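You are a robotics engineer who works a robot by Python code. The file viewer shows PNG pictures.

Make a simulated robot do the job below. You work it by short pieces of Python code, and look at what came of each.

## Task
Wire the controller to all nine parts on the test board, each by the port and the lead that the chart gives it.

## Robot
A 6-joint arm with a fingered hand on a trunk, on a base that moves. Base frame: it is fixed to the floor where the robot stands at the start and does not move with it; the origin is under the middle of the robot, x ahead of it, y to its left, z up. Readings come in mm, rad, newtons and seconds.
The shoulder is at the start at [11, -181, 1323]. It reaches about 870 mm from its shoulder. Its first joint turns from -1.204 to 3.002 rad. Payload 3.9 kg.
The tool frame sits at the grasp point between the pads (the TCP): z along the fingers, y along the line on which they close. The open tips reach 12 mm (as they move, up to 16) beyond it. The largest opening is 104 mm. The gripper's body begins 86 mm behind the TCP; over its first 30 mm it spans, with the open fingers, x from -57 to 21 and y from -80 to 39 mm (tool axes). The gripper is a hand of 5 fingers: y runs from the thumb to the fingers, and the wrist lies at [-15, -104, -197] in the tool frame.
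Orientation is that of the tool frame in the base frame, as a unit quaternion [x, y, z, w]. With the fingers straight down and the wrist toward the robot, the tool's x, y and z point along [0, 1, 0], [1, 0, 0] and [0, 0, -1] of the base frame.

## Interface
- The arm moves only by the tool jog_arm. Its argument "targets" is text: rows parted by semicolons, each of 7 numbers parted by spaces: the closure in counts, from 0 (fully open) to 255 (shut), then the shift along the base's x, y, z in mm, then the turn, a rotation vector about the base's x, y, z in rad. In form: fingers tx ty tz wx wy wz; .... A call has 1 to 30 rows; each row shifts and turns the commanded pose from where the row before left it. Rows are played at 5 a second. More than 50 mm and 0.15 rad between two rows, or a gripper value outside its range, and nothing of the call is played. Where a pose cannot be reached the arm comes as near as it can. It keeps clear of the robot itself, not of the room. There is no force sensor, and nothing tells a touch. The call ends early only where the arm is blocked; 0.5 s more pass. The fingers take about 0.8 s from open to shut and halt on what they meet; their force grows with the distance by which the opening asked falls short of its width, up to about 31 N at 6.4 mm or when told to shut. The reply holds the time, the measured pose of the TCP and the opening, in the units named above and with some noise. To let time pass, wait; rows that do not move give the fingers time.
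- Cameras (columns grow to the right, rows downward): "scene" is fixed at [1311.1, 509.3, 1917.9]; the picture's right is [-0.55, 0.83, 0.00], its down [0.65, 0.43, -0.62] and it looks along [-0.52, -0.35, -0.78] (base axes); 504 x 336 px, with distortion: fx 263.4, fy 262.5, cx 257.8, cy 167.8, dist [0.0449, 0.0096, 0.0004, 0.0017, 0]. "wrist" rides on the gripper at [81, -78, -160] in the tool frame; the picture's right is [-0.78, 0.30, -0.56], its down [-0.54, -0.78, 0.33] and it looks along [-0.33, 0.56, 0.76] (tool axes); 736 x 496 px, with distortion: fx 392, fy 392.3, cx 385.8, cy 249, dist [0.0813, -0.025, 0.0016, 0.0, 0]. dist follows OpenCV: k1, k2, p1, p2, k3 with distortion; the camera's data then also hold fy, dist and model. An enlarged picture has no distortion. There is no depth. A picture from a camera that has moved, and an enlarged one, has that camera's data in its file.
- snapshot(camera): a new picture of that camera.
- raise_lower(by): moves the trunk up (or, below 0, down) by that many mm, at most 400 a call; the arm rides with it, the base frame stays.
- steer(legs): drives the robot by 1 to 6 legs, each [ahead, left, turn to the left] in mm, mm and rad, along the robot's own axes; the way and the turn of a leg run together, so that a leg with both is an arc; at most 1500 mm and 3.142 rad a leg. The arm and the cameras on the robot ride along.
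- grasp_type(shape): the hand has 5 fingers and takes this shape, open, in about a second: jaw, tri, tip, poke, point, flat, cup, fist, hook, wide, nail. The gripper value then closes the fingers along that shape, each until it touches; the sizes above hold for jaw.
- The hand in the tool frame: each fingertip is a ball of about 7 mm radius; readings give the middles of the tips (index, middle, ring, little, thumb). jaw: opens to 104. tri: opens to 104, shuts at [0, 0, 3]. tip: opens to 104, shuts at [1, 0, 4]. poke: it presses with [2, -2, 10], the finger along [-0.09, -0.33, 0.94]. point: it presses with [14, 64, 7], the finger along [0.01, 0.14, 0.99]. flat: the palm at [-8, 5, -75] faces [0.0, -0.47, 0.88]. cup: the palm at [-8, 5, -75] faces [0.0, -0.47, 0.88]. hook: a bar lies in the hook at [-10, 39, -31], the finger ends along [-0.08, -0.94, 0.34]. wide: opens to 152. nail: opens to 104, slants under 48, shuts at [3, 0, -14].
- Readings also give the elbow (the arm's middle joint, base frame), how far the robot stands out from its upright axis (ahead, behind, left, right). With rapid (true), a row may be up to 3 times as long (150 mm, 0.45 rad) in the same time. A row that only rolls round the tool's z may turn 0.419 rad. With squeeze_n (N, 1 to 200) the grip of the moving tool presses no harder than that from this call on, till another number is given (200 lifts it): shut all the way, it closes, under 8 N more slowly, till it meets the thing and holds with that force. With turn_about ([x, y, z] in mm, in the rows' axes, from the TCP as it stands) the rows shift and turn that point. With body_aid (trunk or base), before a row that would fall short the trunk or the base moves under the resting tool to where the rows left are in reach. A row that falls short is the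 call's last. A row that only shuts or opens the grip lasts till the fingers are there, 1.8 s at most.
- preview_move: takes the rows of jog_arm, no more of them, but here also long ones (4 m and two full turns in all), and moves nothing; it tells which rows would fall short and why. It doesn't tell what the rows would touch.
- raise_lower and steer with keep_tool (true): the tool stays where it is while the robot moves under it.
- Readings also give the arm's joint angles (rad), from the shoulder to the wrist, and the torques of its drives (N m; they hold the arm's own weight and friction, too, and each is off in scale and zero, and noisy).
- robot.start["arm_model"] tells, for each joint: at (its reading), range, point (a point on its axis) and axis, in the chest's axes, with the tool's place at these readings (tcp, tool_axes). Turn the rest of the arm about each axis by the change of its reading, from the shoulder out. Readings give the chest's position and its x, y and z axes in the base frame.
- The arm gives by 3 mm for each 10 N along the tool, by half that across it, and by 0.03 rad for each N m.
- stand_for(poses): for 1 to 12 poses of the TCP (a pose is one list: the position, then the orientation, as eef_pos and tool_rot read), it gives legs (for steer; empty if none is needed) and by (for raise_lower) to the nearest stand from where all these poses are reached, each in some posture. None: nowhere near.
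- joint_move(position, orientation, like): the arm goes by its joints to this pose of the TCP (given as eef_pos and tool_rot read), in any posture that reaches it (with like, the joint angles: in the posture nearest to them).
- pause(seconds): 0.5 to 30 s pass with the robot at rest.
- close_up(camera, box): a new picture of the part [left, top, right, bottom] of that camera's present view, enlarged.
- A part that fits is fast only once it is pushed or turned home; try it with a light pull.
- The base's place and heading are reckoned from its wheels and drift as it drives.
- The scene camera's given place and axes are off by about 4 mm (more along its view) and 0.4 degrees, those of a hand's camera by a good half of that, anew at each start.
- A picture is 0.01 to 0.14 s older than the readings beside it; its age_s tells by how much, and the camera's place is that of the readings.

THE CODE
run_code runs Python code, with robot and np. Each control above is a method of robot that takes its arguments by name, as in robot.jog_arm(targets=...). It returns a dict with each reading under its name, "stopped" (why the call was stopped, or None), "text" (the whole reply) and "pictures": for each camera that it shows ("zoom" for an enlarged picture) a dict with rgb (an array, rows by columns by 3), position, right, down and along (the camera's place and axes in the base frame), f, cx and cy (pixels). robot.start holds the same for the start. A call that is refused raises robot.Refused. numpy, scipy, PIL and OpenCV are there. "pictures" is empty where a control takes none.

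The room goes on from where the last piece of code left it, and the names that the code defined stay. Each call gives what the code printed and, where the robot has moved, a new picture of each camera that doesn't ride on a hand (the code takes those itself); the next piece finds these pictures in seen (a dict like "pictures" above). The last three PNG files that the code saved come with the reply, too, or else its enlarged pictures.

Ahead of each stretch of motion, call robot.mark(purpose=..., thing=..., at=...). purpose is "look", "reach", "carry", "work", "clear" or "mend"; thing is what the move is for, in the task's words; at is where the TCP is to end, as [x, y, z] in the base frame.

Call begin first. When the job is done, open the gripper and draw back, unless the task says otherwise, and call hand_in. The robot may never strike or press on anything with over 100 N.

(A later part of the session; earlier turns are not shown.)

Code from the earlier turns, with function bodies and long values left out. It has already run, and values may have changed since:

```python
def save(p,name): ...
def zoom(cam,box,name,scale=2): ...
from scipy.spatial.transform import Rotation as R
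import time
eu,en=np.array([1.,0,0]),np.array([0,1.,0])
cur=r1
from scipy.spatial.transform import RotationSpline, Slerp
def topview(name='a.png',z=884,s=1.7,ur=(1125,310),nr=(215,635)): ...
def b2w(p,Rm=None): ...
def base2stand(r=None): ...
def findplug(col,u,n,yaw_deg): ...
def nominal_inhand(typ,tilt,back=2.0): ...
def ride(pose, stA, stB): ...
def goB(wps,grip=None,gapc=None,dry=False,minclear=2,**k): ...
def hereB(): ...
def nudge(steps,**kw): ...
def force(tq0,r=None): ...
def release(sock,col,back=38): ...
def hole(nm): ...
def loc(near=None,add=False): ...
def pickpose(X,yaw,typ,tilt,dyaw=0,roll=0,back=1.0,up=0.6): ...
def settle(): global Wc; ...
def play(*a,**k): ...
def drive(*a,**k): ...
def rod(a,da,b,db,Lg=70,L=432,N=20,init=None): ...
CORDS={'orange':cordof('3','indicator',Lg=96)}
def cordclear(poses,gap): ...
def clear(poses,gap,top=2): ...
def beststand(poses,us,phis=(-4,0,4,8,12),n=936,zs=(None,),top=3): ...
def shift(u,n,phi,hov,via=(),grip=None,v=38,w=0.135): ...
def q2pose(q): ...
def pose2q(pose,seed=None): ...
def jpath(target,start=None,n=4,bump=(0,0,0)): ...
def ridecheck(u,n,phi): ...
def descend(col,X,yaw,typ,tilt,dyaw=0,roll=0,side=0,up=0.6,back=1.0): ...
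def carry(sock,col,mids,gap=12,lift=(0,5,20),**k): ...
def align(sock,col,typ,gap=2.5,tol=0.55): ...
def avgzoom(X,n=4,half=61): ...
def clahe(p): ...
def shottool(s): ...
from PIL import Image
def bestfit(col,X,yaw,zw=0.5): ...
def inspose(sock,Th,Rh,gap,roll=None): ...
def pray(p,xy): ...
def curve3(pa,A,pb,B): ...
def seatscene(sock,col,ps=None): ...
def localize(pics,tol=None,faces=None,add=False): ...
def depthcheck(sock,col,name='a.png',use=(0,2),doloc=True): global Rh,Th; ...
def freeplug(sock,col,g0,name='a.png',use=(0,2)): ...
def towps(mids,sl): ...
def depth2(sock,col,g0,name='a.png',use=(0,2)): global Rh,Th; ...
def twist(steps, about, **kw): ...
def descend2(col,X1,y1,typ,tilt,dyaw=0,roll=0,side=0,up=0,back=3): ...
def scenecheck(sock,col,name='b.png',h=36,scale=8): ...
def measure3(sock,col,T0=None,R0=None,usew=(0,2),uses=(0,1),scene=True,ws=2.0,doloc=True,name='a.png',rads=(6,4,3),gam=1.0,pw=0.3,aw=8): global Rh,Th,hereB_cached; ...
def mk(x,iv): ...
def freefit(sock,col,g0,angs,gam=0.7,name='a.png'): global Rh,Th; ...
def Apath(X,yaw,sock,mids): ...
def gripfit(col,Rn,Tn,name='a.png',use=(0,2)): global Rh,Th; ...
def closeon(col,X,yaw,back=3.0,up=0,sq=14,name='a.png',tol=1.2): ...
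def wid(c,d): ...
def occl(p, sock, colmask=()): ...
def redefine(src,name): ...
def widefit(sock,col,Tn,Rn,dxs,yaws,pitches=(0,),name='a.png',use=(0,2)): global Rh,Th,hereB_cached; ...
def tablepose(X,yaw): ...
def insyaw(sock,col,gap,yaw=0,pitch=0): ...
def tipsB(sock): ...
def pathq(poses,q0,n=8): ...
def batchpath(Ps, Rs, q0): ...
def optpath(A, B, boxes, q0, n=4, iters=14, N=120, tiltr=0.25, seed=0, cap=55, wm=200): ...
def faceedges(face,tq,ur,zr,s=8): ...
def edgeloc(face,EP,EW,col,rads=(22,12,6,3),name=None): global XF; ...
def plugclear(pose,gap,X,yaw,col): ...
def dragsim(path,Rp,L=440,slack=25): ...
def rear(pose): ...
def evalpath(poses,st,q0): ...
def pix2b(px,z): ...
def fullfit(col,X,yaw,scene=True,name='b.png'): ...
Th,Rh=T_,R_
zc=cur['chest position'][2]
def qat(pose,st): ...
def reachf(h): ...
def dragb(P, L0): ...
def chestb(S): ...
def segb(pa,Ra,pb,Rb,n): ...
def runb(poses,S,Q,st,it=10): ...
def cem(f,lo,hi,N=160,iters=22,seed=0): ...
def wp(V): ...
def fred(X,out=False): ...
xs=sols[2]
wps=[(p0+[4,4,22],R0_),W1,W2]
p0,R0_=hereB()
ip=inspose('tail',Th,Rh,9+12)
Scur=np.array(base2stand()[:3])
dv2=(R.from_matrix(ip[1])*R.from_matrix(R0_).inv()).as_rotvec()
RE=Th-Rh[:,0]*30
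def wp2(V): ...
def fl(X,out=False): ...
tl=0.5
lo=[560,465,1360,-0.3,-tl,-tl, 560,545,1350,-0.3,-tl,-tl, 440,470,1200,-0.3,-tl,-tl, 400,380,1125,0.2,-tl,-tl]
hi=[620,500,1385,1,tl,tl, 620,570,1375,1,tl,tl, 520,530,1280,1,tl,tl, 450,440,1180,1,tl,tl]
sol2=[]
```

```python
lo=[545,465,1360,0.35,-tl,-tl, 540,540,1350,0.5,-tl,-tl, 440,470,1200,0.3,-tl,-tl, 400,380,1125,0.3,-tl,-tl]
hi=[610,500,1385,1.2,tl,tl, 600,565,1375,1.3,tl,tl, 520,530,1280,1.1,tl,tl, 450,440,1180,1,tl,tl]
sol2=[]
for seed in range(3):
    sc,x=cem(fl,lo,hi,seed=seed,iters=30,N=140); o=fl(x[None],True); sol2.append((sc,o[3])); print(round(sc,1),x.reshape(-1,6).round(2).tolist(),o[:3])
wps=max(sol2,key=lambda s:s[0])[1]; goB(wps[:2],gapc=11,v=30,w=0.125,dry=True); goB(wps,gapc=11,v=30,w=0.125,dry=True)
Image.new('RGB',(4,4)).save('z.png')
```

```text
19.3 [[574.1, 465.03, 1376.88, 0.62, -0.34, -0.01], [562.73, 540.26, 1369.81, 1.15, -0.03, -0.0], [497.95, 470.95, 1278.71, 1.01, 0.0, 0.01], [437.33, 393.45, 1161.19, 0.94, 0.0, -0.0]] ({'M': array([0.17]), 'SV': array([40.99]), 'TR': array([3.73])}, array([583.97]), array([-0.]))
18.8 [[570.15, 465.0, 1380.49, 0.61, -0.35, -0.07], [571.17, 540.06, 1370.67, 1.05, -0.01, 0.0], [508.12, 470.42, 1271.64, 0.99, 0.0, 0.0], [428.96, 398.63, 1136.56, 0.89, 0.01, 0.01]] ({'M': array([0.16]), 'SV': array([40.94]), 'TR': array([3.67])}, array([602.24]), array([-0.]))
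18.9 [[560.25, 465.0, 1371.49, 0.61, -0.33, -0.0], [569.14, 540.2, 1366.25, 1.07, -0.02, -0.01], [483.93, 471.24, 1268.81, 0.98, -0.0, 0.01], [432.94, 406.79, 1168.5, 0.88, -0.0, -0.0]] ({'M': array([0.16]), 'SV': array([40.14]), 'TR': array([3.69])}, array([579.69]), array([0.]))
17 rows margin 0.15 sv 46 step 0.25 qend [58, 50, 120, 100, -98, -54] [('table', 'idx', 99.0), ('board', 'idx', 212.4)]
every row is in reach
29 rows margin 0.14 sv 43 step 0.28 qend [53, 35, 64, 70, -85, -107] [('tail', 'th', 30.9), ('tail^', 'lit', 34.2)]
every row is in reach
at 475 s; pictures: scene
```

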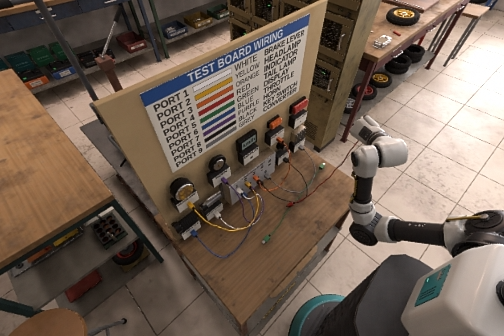

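```python
wps[1]=(wps[1][0]+[5,-22,0],wps[1][1])
robot.mark(purpose='mend',thing='red lead',at=b2w(wps[1][0]).tolist())
goB(wps[:2],gapc=11,v=26,w=0.11)
gripfit('red',Rh,Th,name='a.png'); topview('t.png'); save(Wc,'w.png'); print(rear(hereB()))
```

```text
19 rows margin 0.15 sv 46 step 0.21 qend [60, 43, 116, 95, -102, -56] [('table', 'idx', 99.0), ('board', 'idx', 212.4)]
  err [-1.77  1.72 -1.39] [ 1.81 -2.85 -0.44] gap 8.2 t 479.3
  in hand [-1.61  0.76  7.61] dev deg [-0.26 -2.58 -0.26] rms 0.27 score 0.79 tips [-4.23 10.28  1.12] [ -4.   -12.97   2.2 ]
[ 566.84  519.09 1366.91]
at 483 s; pictures: scene, a.png, t.png, w.png
```

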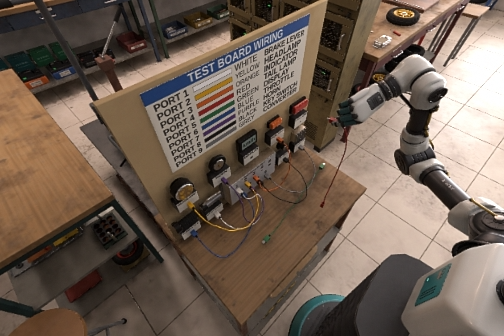

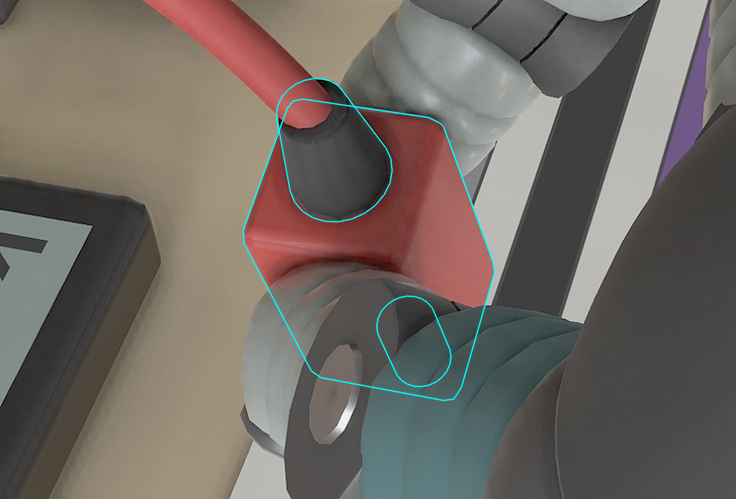

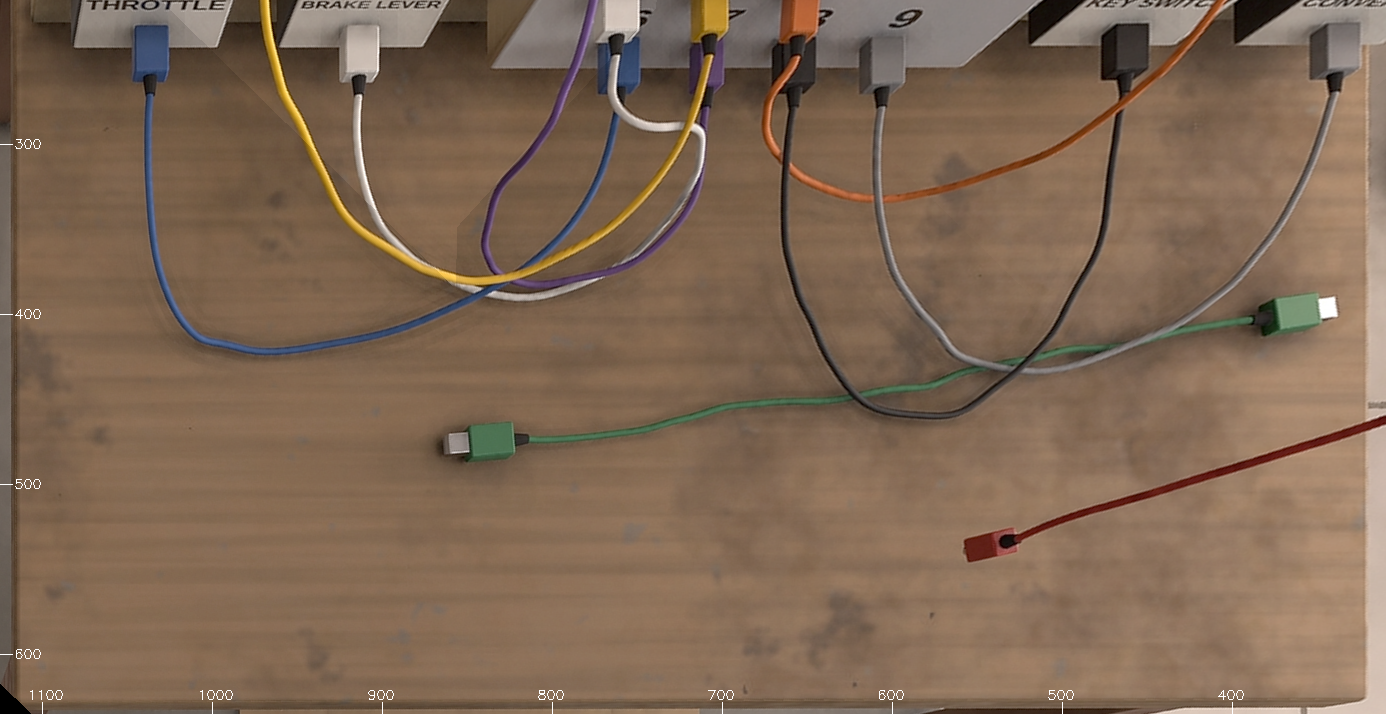

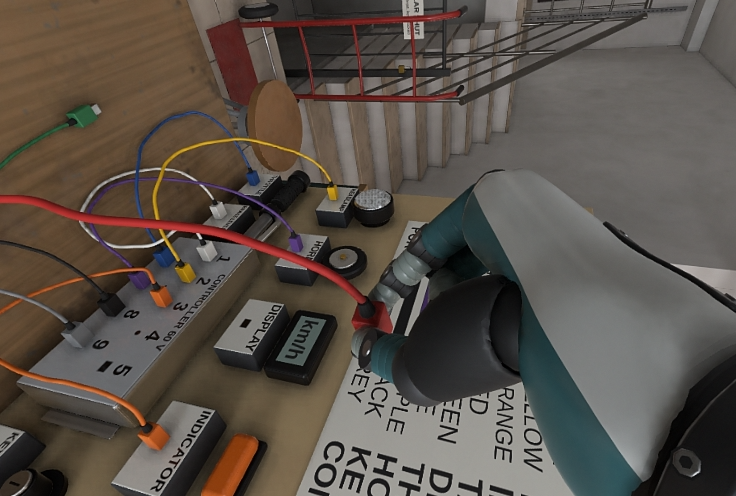

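```python
RE=Th-Rh[:,0]*30; ip=inspose('tail',Th,Rh,9+13); p1,R1=hereB(); s3=Slerp([0,1],R.from_matrix([R1,ip[1]]))
def atrear(x,Rm): return np.array(x,float)-Rm@RE,Rm
wps=[atrear((548,518,1335),s3(0.1).as_matrix()),atrear((478,495,1268),s3(0.5).as_matrix()),atrear((428,400,1160),s3(0.9).as_matrix()),ip]
goB(wps,gapc=11,v=28,w=0.11,dry=True)
robot.mark(purpose='carry',thing='red lead to tail lamp',at=b2w(inspose('tail',Th,Rh,0)[0]).tolist())
goB(wps,gapc=11,v=28,w=0.11)
e,a=measure3('tail','red'); topview('t.png')
```

```text
16 rows margin 0.23 sv 40 step 0.15 qend [56, 34, 61, 69, -87, -106] [('tail', 'th', 32.8), ('tail^', 'lit', 33.1)]
every row is in reach
16 rows margin 0.23 sv 40 step 0.15 qend [56, 34, 61, 69, -87, -106] [('tail', 'th', 32.8), ('tail^', 'lit', 33.1)]
  err [ 0.42 -1.06  2.88] [-3.03  4.49 -1.03] gap 8.3 t 486.6
  loc n 47 med 0.32 max 8.7 shift [ 1.98 -3.   -1.65] d [ 0.3  -0.32 -1.5 ] [0.13 0.97 0.05] ['display', '4']
  in hand [-1.22  0.42  7.2 ] axis [-0.72 -0.06  0.69] score 1.11 [(0.34, 83), (0.41, 16)] tips [-4.19 10.44  0.88] [ -3.94 -11.88   0.91]
  tip-hole (u,n,z) [0.77 9.58 0.49] angles about (u,n,z) deg [ 1.04 -0.52 -2.86]
at 487 s; pictures: scene, a.png, t.png
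```

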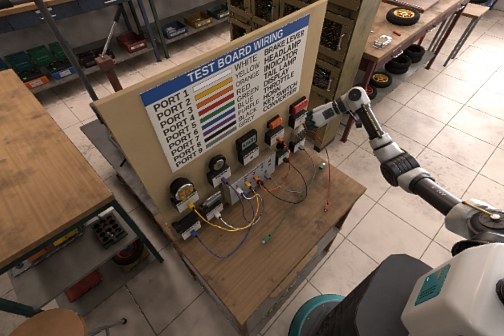

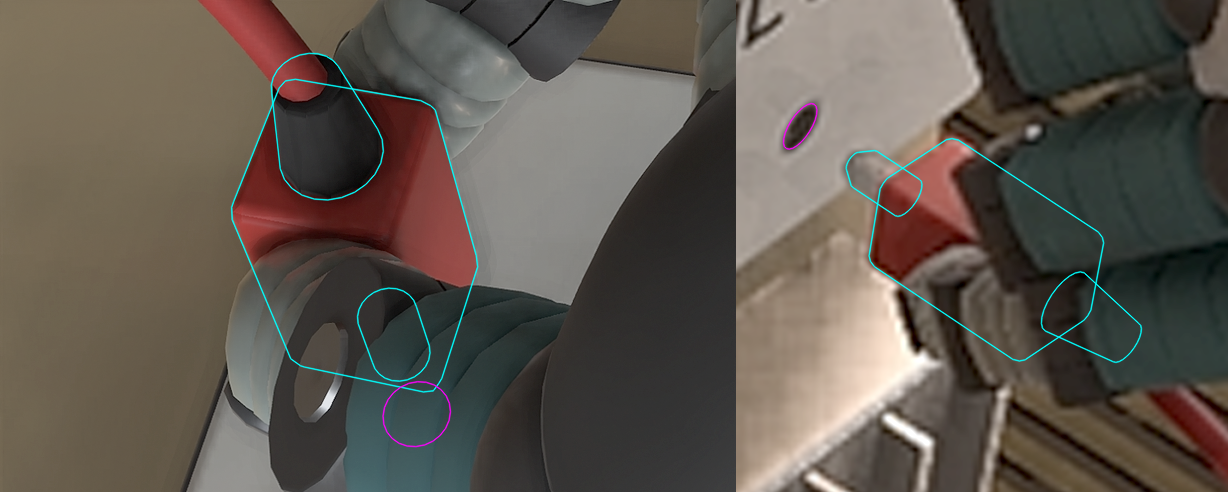

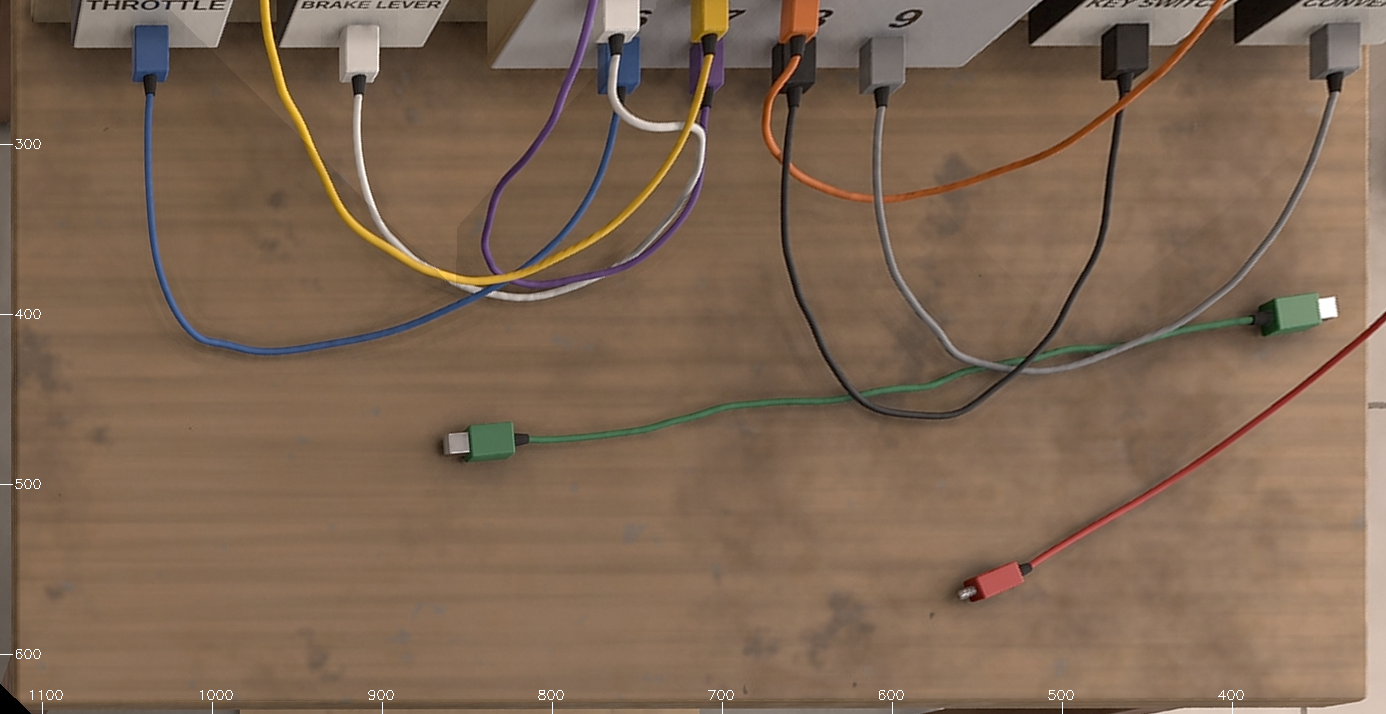

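```python
robot.mark(purpose='work',thing='red lead into tail lamp',at=b2w(inspose('tail',Th,Rh,0)[0]).tolist())
print(clear([insyaw('tail','red',-9,0)],11))
goB([insyaw('tail','red',2.2,-0.7)],gapc=11,v=6,w=0.04)
e,a=measure3('tail','red')
```

```text
[('tail', 'th', 9.6), ('tail^', 'lit', 12.2)]
2 rows margin 0.47 sv 48 step 0.05 qend [59, 34, 56, 68, -88, -111] [('tail', 'th', 21.0), ('tail^', 'lit', 23.3)]
  err [-0.56 -0.6  -1.43] [2.97 1.82 5.58] gap 8.6 t 487.7
  loc n 54 med 0.27 max 8.7 shift [1.04 0.78 1.43] d [ 0.74  0.27 -0.11] [-0.24 -0.31 -0.74] ['display', '5', '4']
  in hand [-0.49  1.56  7.29] axis [-0.68  0.19  0.71] score 0.67 [(0.34, 97), (0.47, 25)] tips [-4.16 10.18  1.11] [ -4.56 -13.68   2.56]
  tip-hole (u,n,z) [ 6.82  3.36 -1.19] angles about (u,n,z) deg [ 0.33 14.81 13.69]
at 488 s; pictures: scene, a.png
```

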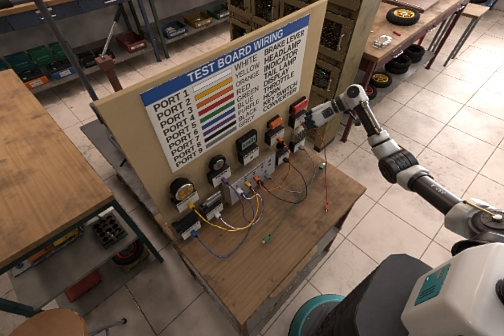

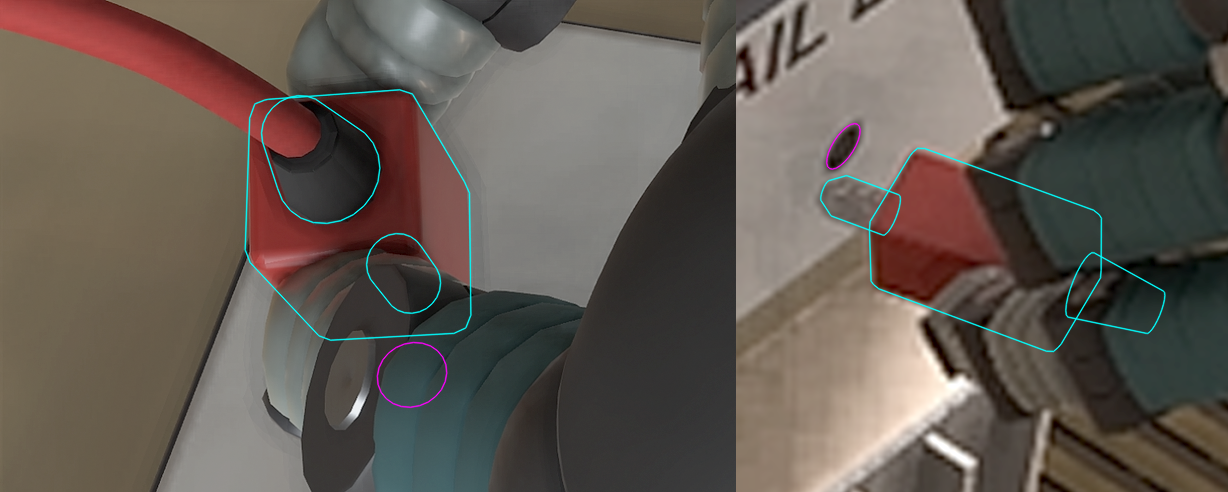

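```python
print(cur['fingertips'],cur['finger_gap']); print(Th,Rh); save(Wc,'w.png')
```

```text
[[4.9, 10.7, 4.2], [-8.4, -2.0, -58.9], [-25.1, -3.6, -65.4], [-36.7, -5.6, -69.4], [-3.5, -11.5, 1.4]] 8.6
[-0.49  1.56  7.29] [[-0.68  0.32 -0.66]
 [ 0.19  0.94  0.27]
 [ 0.71  0.06 -0.7 ]]
at 488 s; pictures: w.png
```

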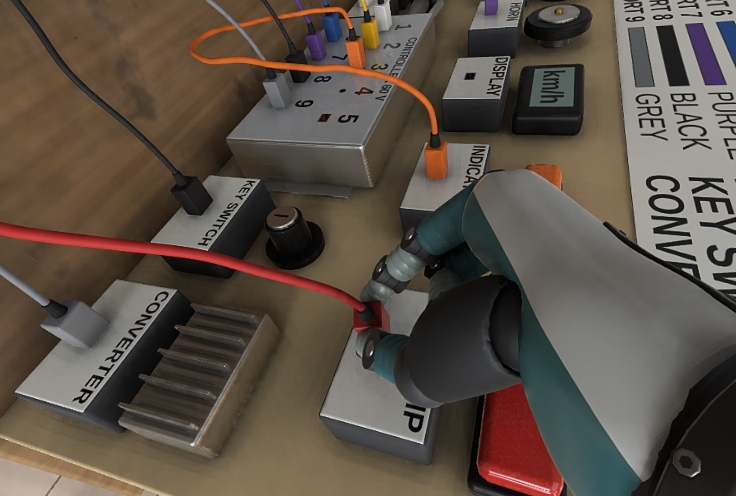

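```python
robot.mark(purpose='mend',thing='red lead',at=b2w(hereB()[0]).tolist())
r=play([[255,0,0,0,0,0,0]]*2,force=True,squeeze_n=10); print(cur['fingertips'][0],cur['fingertips'][4],cur['finger_gap'])
Image.fromarray(avgzoom(hereB()[0],1)['rgb']).save('a.png')
```

```text
[1.0, 11.1, 4.1] [3.3, -12.2, 2.9] 9.6
at 489 s; pictures: scene, a.png
```

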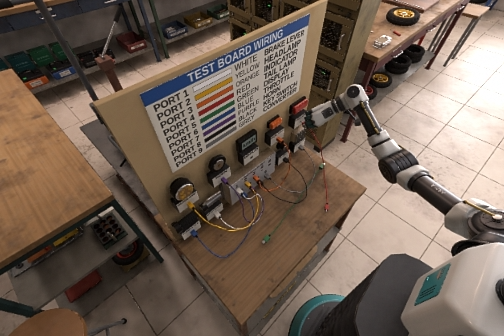

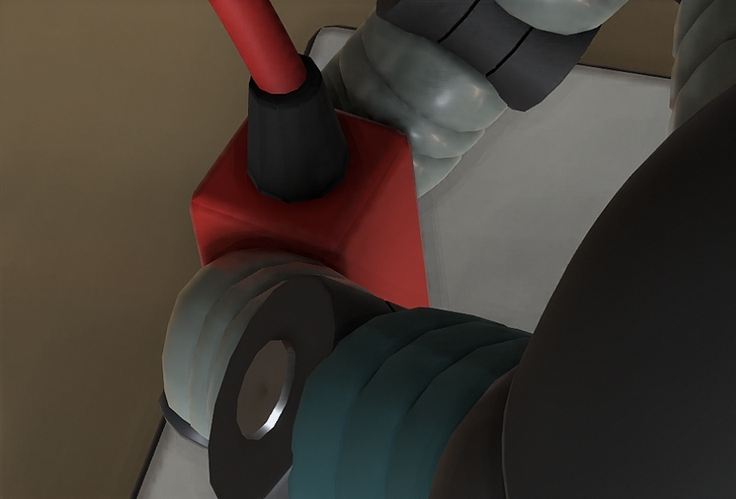

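```python
Tn_=np.array([0.5,0.3,7.0]); Rn_=nominal_inhand('B',44,3)[1]
loc(hole('tail'))
e,a=widefit('tail','red',Tn_,Rn_,[(0,0,0),(1,0,-1)],(-10,-5,0,5,10),pitches=(0,),name='b.png')
e,a=measure3('tail','red'); print(Rh)
```

```text
loc n 49 med 0.26 max 9.5 shift [-0.15  0.07 -0.09] d [ 0.41  0.24 -0.2 ] [-0.43 -0.58 -0.44] ['display', '5', '4']
   0.81 [ 0.67  0.05 -0.64] [  8.04   1.2  -11.25] 0.31 68
   0.81 [ 0.67  0.05 -0.64] [  8.04   1.19 -11.25] 0.31 68
   0.81 [ 0.67  0.05 -0.64] [  8.04   1.19 -11.26] 0.31 68
  in hand [0.46 0.35 7.93] tips [-5.15 10.16  0.82] [ -3.06 -13.05   3.36]
  tip-hole (u,n,z) [-2.9   3.22 -2.36] angles about (u,n,z) deg [ 1.64 -9.01 -8.56]
  loc n 49 med 0.27 max 9.1 shift [ 0.01 -0.01  0.02] d [ 0.33  0.18 -0.18] [-0.41 -0.53 -0.32] ['display', '5', '4']
  in hand [ 0.76 -0.12  7.24] axis [-0.68 -0.2   0.71] score 1.07 [(0.39, 96), (0.33, 13)] tips [-4.59 10.7   0.47] [ -2.42 -12.5    3.02]
  tip-hole (u,n,z) [-3.47  3.89 -2.09] angles about (u,n,z) deg [ 1.66 -9.03 -8.77]
[[-0.68 -0.24 -0.69]
 [-0.2   0.97 -0.14]
 [ 0.71  0.04 -0.71]]
at 489 s; pictures: b.png, a.png
```

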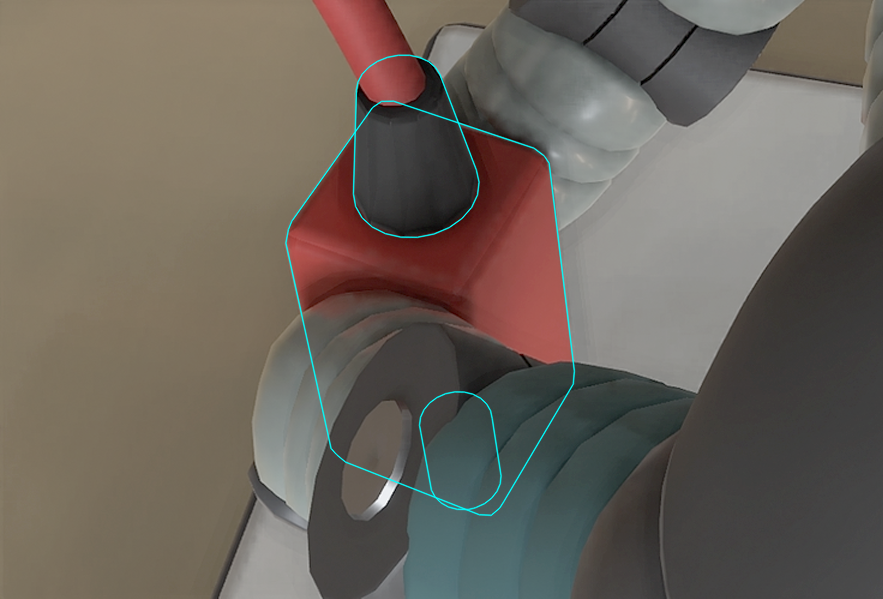

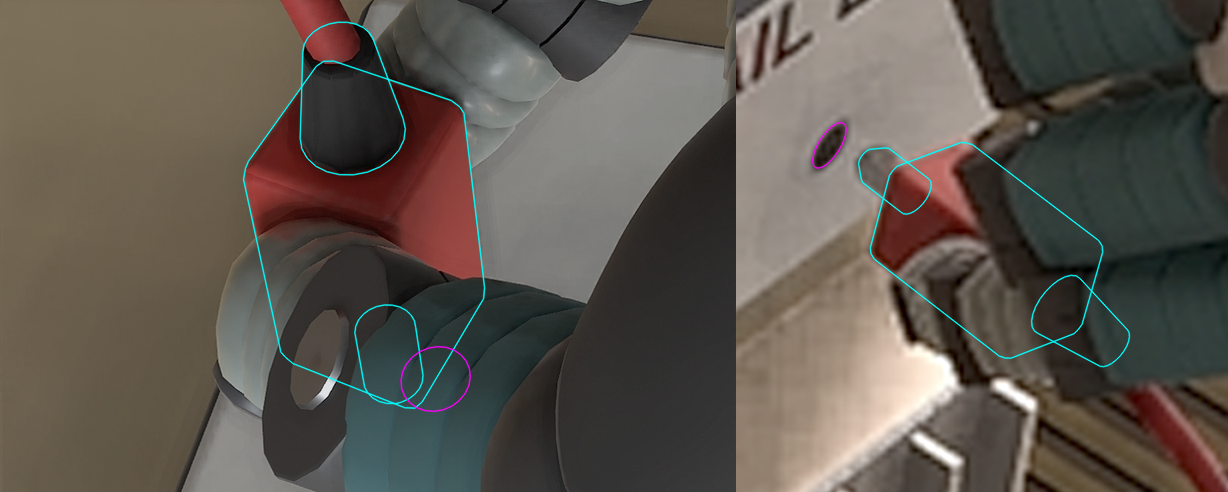

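```python
ims=[]
for k in range(4):
    r=robot.snapshot(camera='wrist'); print([ (kk,r[kk]) for kk in r if kk in('time_s','fingertips','finger_gap')]); ims.append(r['pictures']['wrist']['rgb'][270:370,320:440]); time.sleep(0.3)
print(r['text'][:600])
Image.fromarray(np.hstack(ims)).resize((1440,300)).save('a.png')
```

```text
[]
[]
[]
[]
taken
at 489 s; pictures: a.png
```

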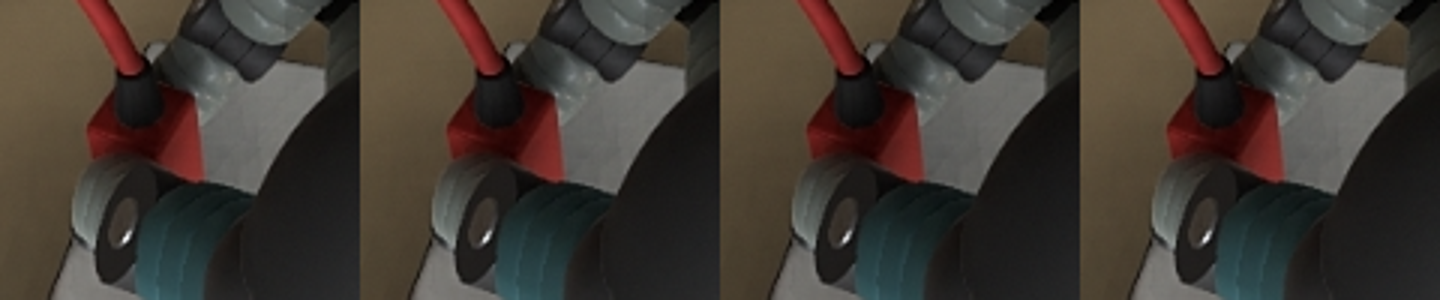

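```python
for k in range(2):
    r=play([[255,0,0,0,0,0,0]],force=True,squeeze_n=12); print(cur['fingertips'][0],cur['fingertips'][4],cur['finger_gap'],cur['time_s'])
e,a=widefit('tail','red',Tn_,Rn_,[(0,0,0)],(-10,-3,4,10),pitches=(0,),name='b.png')
```

```text
[1.0, 11.1, 4.1] [3.5, -11.9, 2.8] 9.2 489.7
[1.0, 11.1, 4.1] [2.6, -11.7, 2.3] 9.5 490.1
   0.85 [0.69 0.19 0.23] [ 1.5   0.94 -5.09] 0.21 60
   0.85 [0.7  0.19 0.23] [ 1.49  0.93 -5.11] 0.21 60
   0.81 [ 1.68  1.51 -0.65] [3.74 3.84 0.14] 0.21 50
  in hand [-0.16  0.49  7.31] tips [-4.02 10.33  1.17] [ -4.4  -12.58   1.93]
  tip-hole (u,n,z) [-0.44  2.98 -1.05] angles about (u,n,z) deg [ 1.18 -2.49 -2.38]
at 490 s; pictures: scene, b.png
```

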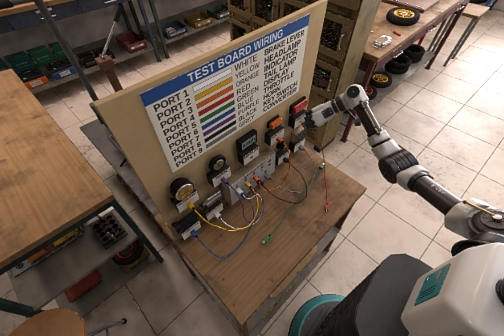

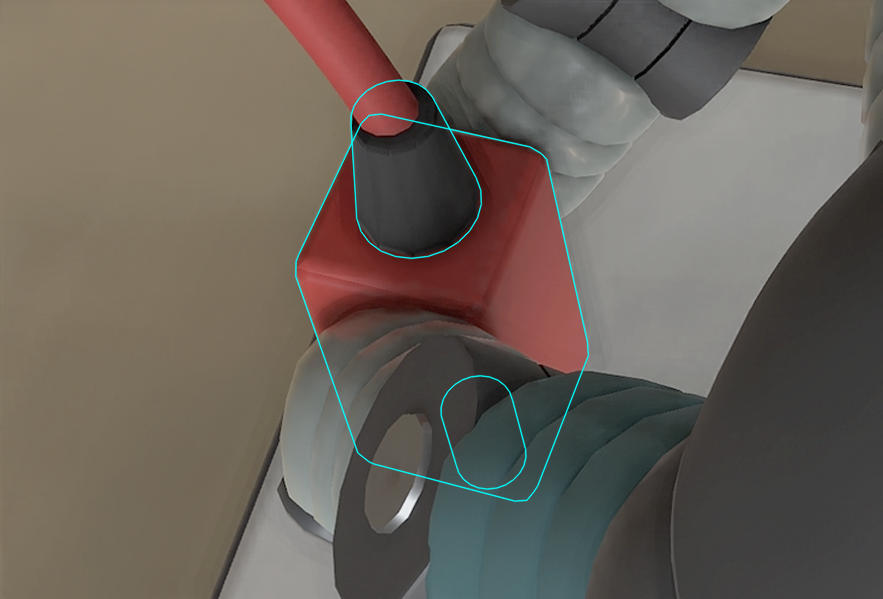

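```python
e,a=measure3('tail','red')
if np.abs(e[[0,2]]).max()<2 and abs(np.degrees(a[2]))<4:
    robot.mark(purpose='work',thing='red lead into tail lamp',at=b2w(inspose('tail',Th,Rh,0)[0]).tolist())
    tq0=np.array(cur['joint torques'])
    nudge([(-e[0],-0.8,-e[2]),(0,-(e[1]-0.8)*0.7,0)])
    e,a=measure3('tail','red',name='b.png'); tipsB('tail'); print(cur['fingertips'][0],cur['fingertips'][4])
```

```text
loc n 48 med 0.27 max 9.6 shift [ 0.03  0.02 -0.03] d [ 0.29  0.16 -0.21] [-0.48 -0.5  -0.3 ] ['display', '5', '4']
  in hand [-0.12  0.46  7.22] axis [-0.7  -0.09  0.71] score 1.13 [(0.31, 88), (0.42, 17)] tips [-3.91 10.38  1.12] [ -4.33 -12.53   1.9 ]
  tip-hole (u,n,z) [-0.42  3.08 -1.07] angles about (u,n,z) deg [ 1.26 -2.55 -2.28]
  loc n 51 med 0.30 max 9.8 shift [-1.02 -0.48  0.4 ] d [-0.61 -0.27  0.2 ] [-0.01 -0.2  -0.91] ['display', '5', '4']
  in hand [-0.27  0.51  7.14] axis [-0.72 -0.08  0.69] score 1.13 [(0.35, 89), (0.47, 17)] tips [-4.15 10.91  0.86] [ -2.64 -11.52   1.98]
  tip-hole (u,n,z) [-0.05  0.34 -0.07] angles about (u,n,z) deg [ 0.19 -2.22 -2.03]
  tips rel. hole [array([11.7, 26.1,  1.3]), array([-10.8,  25.4,   1.6])] TCP [-0.1 27.4  5. ] F [-0.29  0.16  0.76]
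[1.3, 11.7, 4.1] [1.1, -10.8, 3.4]
at 491 s; pictures: scene, a.png, b.png
```

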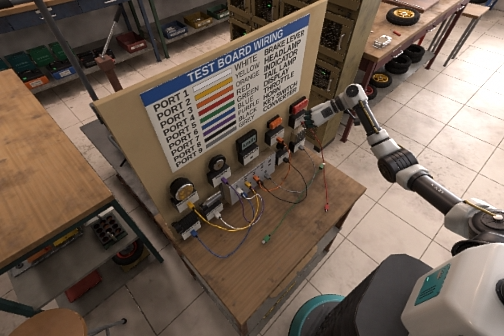

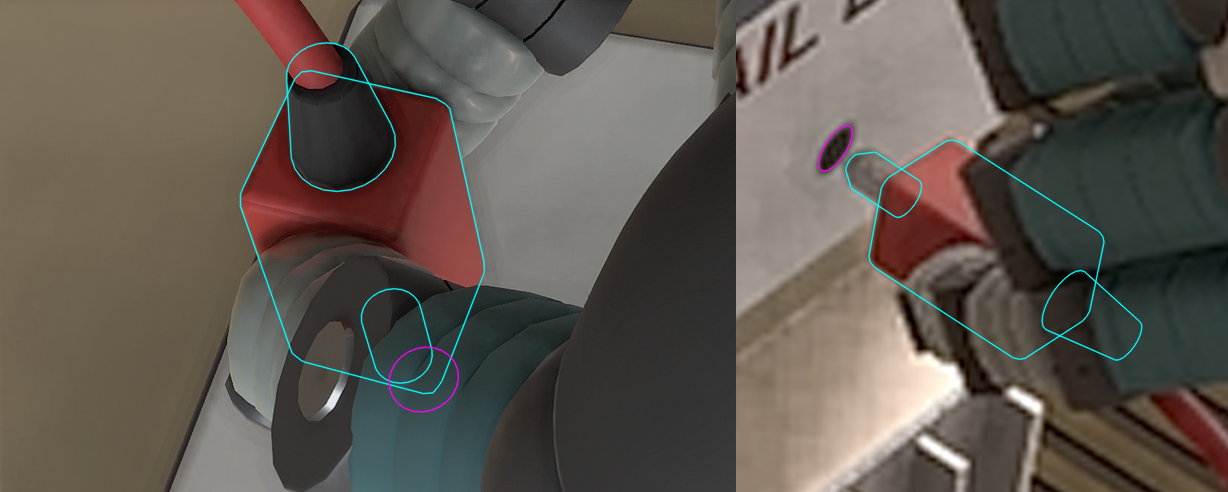

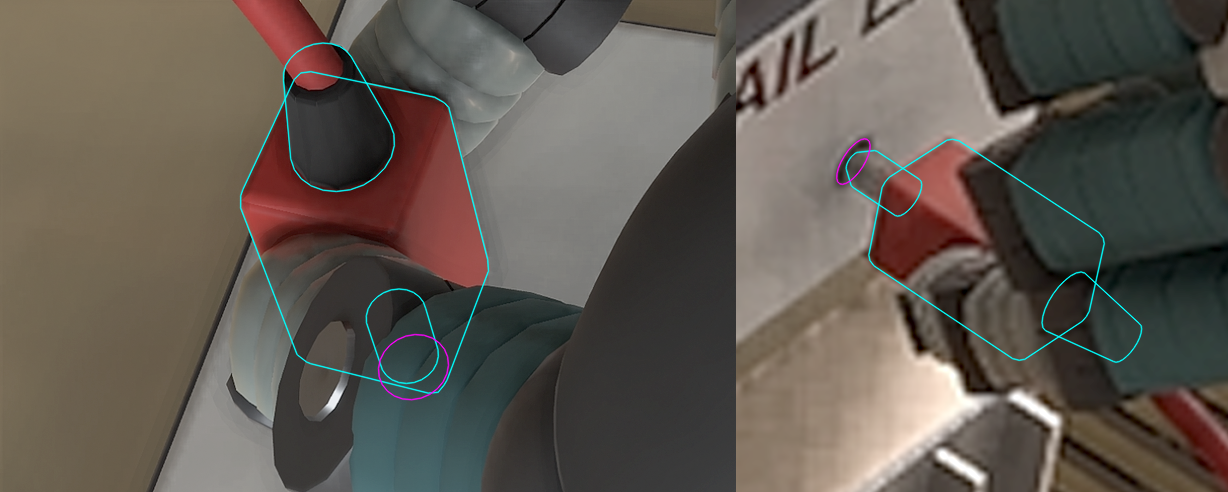

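```python
nudge([(-0.1,-1.75,0),(-0.1,-1.75,-0.05),(-0.1,-1.75,-0.1),(-0.1,-1.75,-0.1)])
g=depth2('tail','red',5); tipsB('tail'); print(cur['fingertips'][0],cur['fingertips'][4])
```

```text
loc n 49 med 0.31 max 9.6 shift [ 0.57  0.04 -1.4 ] d [-0.04 -0.19 -1.21] [-1.52 -0.48  1.27] ['display', '5', '4']
  gap 5.91 off [0.07 0.15] lean deg [ 3.55 -1.79 -0.55] rms 0.19 score 0.85 tips [-3.03 10.2   0.37] [ -2.62 -12.5    1.69] F [-0.12 -7.2  -0.19]
  tips rel. hole [array([10.4, 21.8,  2.2]), array([-12.3,  21.5,   2.8])] TCP [-0.5 23.3  5.9] F [-0.12 -7.2  -0.19]
[1.2, 10.8, 4.3] [1.1, -11.9, 3.0]
at 492 s; pictures: scene, a.png
```

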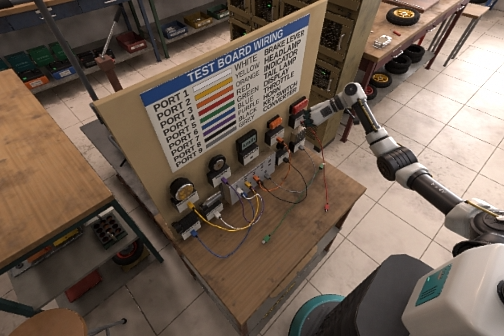

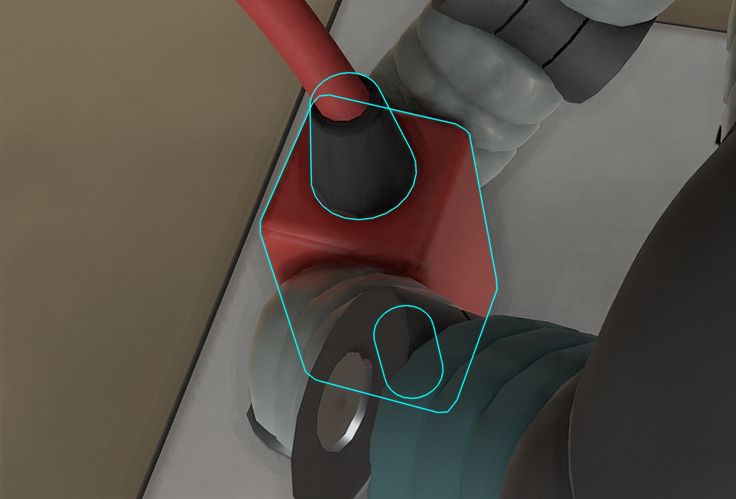

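```python
nudge([(0,-0.5,-1.3),(0,-1.8,-0.4),(0,-1.9,-0.3),(0,-1.9,-0.25)],squeeze_n=13)
g=depth2('tail','red',3); tipsB('tail'); print(cur['fingertips'][0],cur['fingertips'][4])
```

```text
loc n 49 med 0.30 max 10.0 shift [0.31 0.79 1.2 ] d [ 0.24  0.52 -0.01] [-0.53  1.93 -0.25] ['display', '5', '4']
  gap 0.69 off [-0.04 -0.01] lean deg [-1.16 -1.53  0.12] rms 0.22 score 0.85 tips [-2.68 10.4   0.11] [ -2.45 -12.3    1.32] F [ 0.67 -9.7  -0.95]
  tips rel. hole [array([10.3, 16.4,  0. ]), array([-12.4,  16.1,   0.7])] TCP [-0.6 18.   3.8] F [ 0.67 -9.7  -0.95]
[1.2, 10.8, 4.3] [1.1, -11.9, 3.0]
at 494 s; pictures: scene, a.png
```

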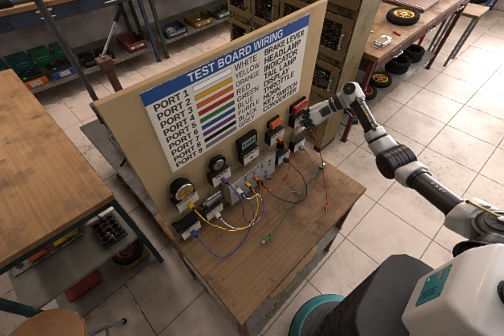

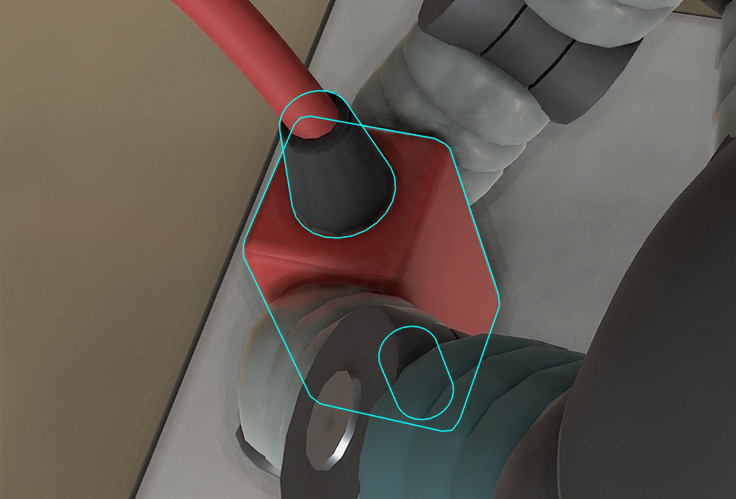

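```python
nudge([(0,-1.75,0.0),(0,-1.75,-0.05)])
g=depth2('tail','red',0); tipsB('tail'); print(cur['fingertips'][0],cur['fingertips'][4])
```

```text
loc n 50 med 0.32 max 9.5 shift [-0.84  0.02 -0.2 ] d [-0.54  0.48 -0.21] [-0.8  -0.03  0.8 ] ['display', '5', '4']
  gap 0.44 off [-0.03  0.02] lean deg [ 0.08 -1.65  0.45] rms 0.26 score 0.84 tips [-2.04 10.39  0.15] [ -1.93 -12.31   1.39] F [  0.15 -14.34  -1.23]
  tips rel. hole [array([10.2, 15.6,  0.5]), array([-12.5,  15.3,   1.1])] TCP [-0.7 17.1  4.2] F [  0.15 -14.34  -1.23]
[1.2, 10.8, 4.3] [1.1, -11.9, 3.0]
at 494 s; pictures: scene, a.png
```

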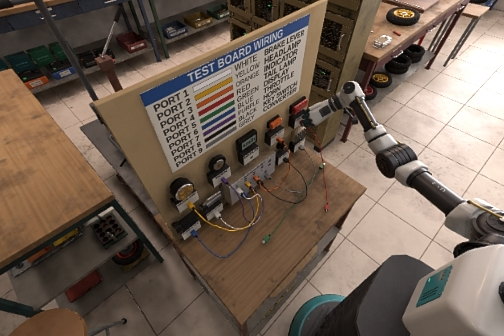

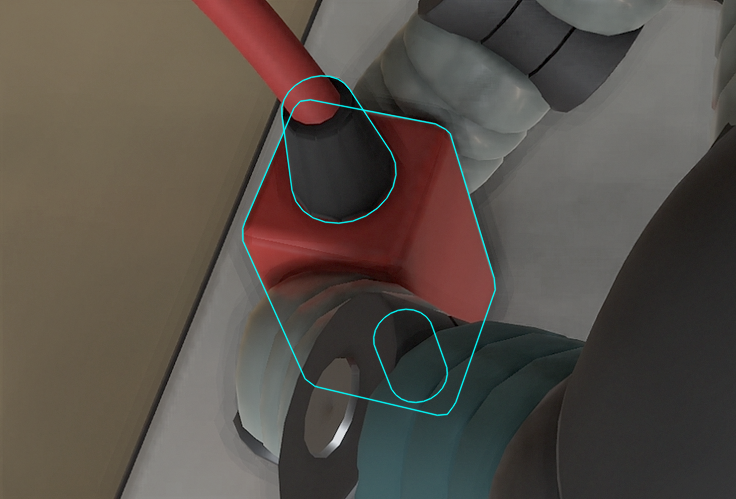

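```python
nudge([(0,4.2,0.3),(0,4.2,0.3)]); print(force(tq0)[0])
p0,R0_=release('tail','red')
c=seatscene('tail','red')
Xr,yr,c1=findplug('red',542,558,25)
Image.fromarray(np.hstack([c[:288],c1])).save('c.png'); topview('t.png')
```

```text
[ 0.2  -2.29 -0.25]
  scene seat tail red gap -3.0 score 18
red [542.16 557.73] yaw 29.5 rms 0.32
at 496 s; pictures: scene, c.png, t.png
```

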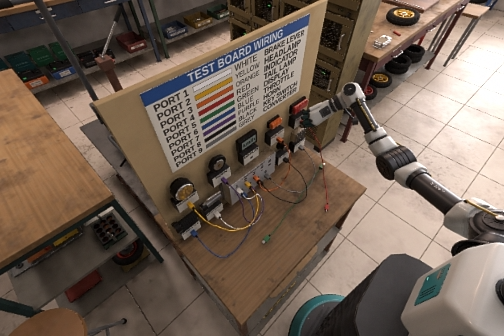

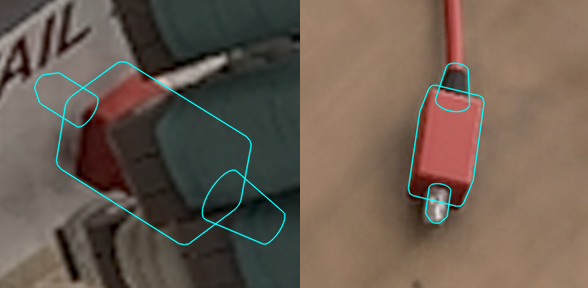

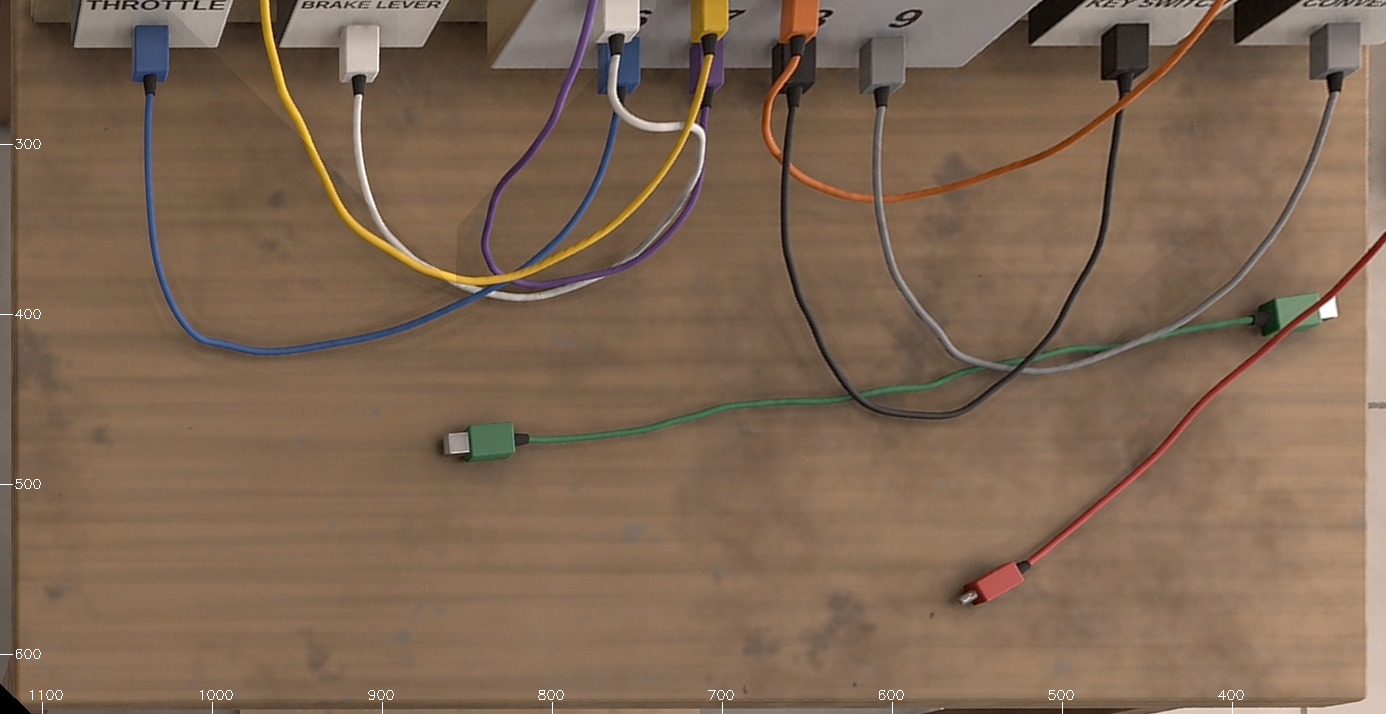

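```python
yr=np.radians(33)
dirp=np.array([np.cos(yr),np.sin(yr),0]); CORDS['red']=rod(hole('tail')+en*36,en,Xr-dirp*23,-dirp); print(CORDS['red'][::2].round().astype(int).tolist())
pk=pickpose(Xr,yr,'A',39,back=3,up=0.3); T_,R_=nominal_inhand('A',37,3); ip=inspose('4',T_,R_,0)
print(clear([pk],25),clear([ip],11,top=3),clear([ip],25,top=3))
for n in (945,987,1020):
    print(n,beststand([pk,(pk[0]+[0,0,60],pk[1]),inspose('4',T_,R_,40),ip],[775,820,860,900,940,980,1020,1060],phis=(-8,-4,0,5,10),n=n,top=6))
print(base2stand())
```

```text
[[416, 298, 1125], [415, 332, 1100], [413, 347, 1059], [412, 357, 1016], [412, 367, 974], [416, 384, 934], [425, 412, 902], [441, 448, 885], [462, 485, 882], [490, 518, 885], [523, 545, 888]]
[('table', 'idx', 11.2), ('relkey', 'lit', 173.9)] [('ctrl', 'idx', 8.1), ('plug3', 'th', 13.4), ('rel3', 'th', 17.2)] [('ctrl', 'idx', 8.1), ('plug3', 'th', 8.9), ('rel3', 'th', 12.8)]
945 [(940, 5, 1322, 0.18, 30), (980, 0, 1322, 0.18, 30), (940, 0, 1322, 0.09, 49), (900, 5, 1322, 0.08, 39), (980, 5, 1322, 0.28, 23), (980, -4, 1322, 0.11, 20)]
987 [(860, 10, 1322, 0.14, 47), (900, 5, 1322, 0.13, 52), (940, 5, 1322, 0.22, 38), (900, 10, 1322, 0.22, 32), (940, 0, 1322, 0.13, 31), (940, 10, 1322, 0.31, 23)]
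1020 [(860, 10, 1322, 0.18, 55), (900, 10, 1322, 0.26, 44), (900, 5, 1322, 0.18, 41), (820, 10, 1322, 0.11, 60), (860, 5, 1322, 0.11, 55), (900, 0, 1322, 0.11, 34)]
(np.float64(772.7449732055154), np.float64(987.5265623464809), np.float64(0.08953907339481959), 1322.4)
at 496 s; pictures: none, as the robot has not moved
```

```python
stA=base2stand(); stB=(870,1020,np.radians(10),zc)
print(beststand([pk,(pk[0]+[0,0,60],pk[1]),inspose('4',T_,R_,40),ip],[870],phis=(10,),n=1020))
p0,R0_=hereB(); w1=(p0+[0,12,18],R0_); w2=(p0+[-3,55,36],R0_)
for dH in ((0,0,70),(10,-10,100)):
    H=(pk[0]+dH,pk[1]); Hr=ride(H,stA,stB); print(Hr[0].round(),np.degrees(pose2q(Hr)[0]).round(),np.degrees(cur['joint angles']).round())
    mids=optpath(w2,Hr,[((370,470),(400,470),(1090,1190),(0.05,0.6)),((370,470),(480,560),(1010,1130),(0.4,1))],pose2q(w2,np.array(cur['joint angles']))[0],iters=14)
    wps=[w1,w2]+mids; goB(wps,dry=True,gapc=25)
    P=[ride(Hr,np.array(stA)+(np.array(stB)-np.array(stA))*s,stA) for s in np.linspace(0,1,20)]; print(clear(P,25))
wps=[w1,w2]+jpath(Hr,start=w2,n=4,bump=(0,10,30)); goB(wps,dry=True,gapc=25)
Image.new('RGB',(4,4)).save('z.png')
```

```text
[(870, 10, 1322, 0.2, 53)]
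[402. 551. 960.] [  9.  58.   0.  79. 107. -78. -23.] [  63.   32.    0.   50.   65.  -88. -114.]
  margin 0.46 sv 53 travel 1.3 [[412.87, 414.13, 1090.14, 0.25, -0.0, 0.0], [410.95, 493.99, 1019.38, 0.62, -0.0, -0.0]]
19 rows margin 0.43 sv 40 step 0.21 qend [9, 58, 79, 107, -78, -23] [('plugtail', 'idx', 4.1), ('reltail', 'idx', 7.1)]
every row is in reach
[('table', 'idx', 81.1), ('relconverter', 'lit', 182.0)]
[411. 540. 990.] [ 10.  59.   0.  83. 107. -78. -18.] [  63.   32.    0.   50.   65.  -88. -114.]
  margin 0.46 sv 53 travel 1.4 [[414.2, 416.07, 1093.58, 0.27, -0.0, 0.0], [414.24, 499.34, 1030.09, 0.69, -0.0, -0.0]]
19 rows margin 0.43 sv 40 step 0.21 qend [10, 59, 83, 107, -78, -18] [('plugtail', 'idx', 4.1), ('reltail', 'idx', 7.1)]
every row is in reach
[('table', 'idx', 99.0), ('reltail', 'palm', 180.7)]
19 rows margin 0.43 sv 40 step 0.21 qend [10, 59, 83, 107, -78, -18] [('plugtail', 'idx', 4.1), ('reltail', 'idx', 7.1)]
every row is in reach
at 496 s; pictures: scene
```

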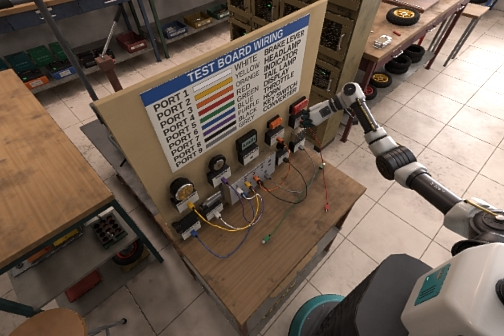

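```python
robot.mark(purpose='reach',thing='red lead',at=b2w(pk[0]).tolist())
goB(wps,gapc=25,minclear=-8)
r=drive(870,1020,10); print(base2stand(),hereB()[0])
loc(); c=seatscene('tail','red'); Image.fromarray(c).save('c.png')
goB([(pk[0]+[2,-2,55],pk[1]),(pk[0]+[0,0,22],pk[1])],gapc=25)
loc(); Xf,yf,Rf=fullfit('red',Xr,yr,scene=False); save(Wc,'w.png')
```

```text
19 rows margin 0.43 sv 40 step 0.21 qend [10, 59, 83, 107, -78, -18] [('plugtail', 'idx', 4.1), ('reltail', 'idx', 7.1)]
  err [-1.04  0.65 -0.83] [ 7.28  3.12 -1.3 ] gap 25.2 t 501.0
stand [ 869.95 1021.36    0.17 1323.2 ] hand [545.5  545.52 989.92]
(np.float64(870.5596882262394), np.float64(1022.2700078016787), np.float64(0.16978676880625576), 1323.2) [549.31 545.04 989.9 ]
  loc n 9 med 0.20 max 0.7 shift [-1.45  0.58 -1.34] d [-0.    0.   -0.05] [-0.05 -0.13  0.02] ['4', '5']
  scene seat tail red gap 0.4 score 58
4 rows margin 0.61 sv 53 step 0.07 qend [12, 51, 71, 100, -80, -29] [('table', 'idx', 33.2), ('relkey', 'lit', 174.1)]
  err [-1.45  1.25 -0.6 ] [ 3.41 -6.2   1.75] gap 25.2 t 504.1
no faces in view
  plug [542.32 558.72 888.3 ] yaw,pitch,roll [28.65  1.1   1.41] off [0. 0. 0.] rms 0.26
at 504 s; pictures: scene, c.png, b.png, w.png
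```

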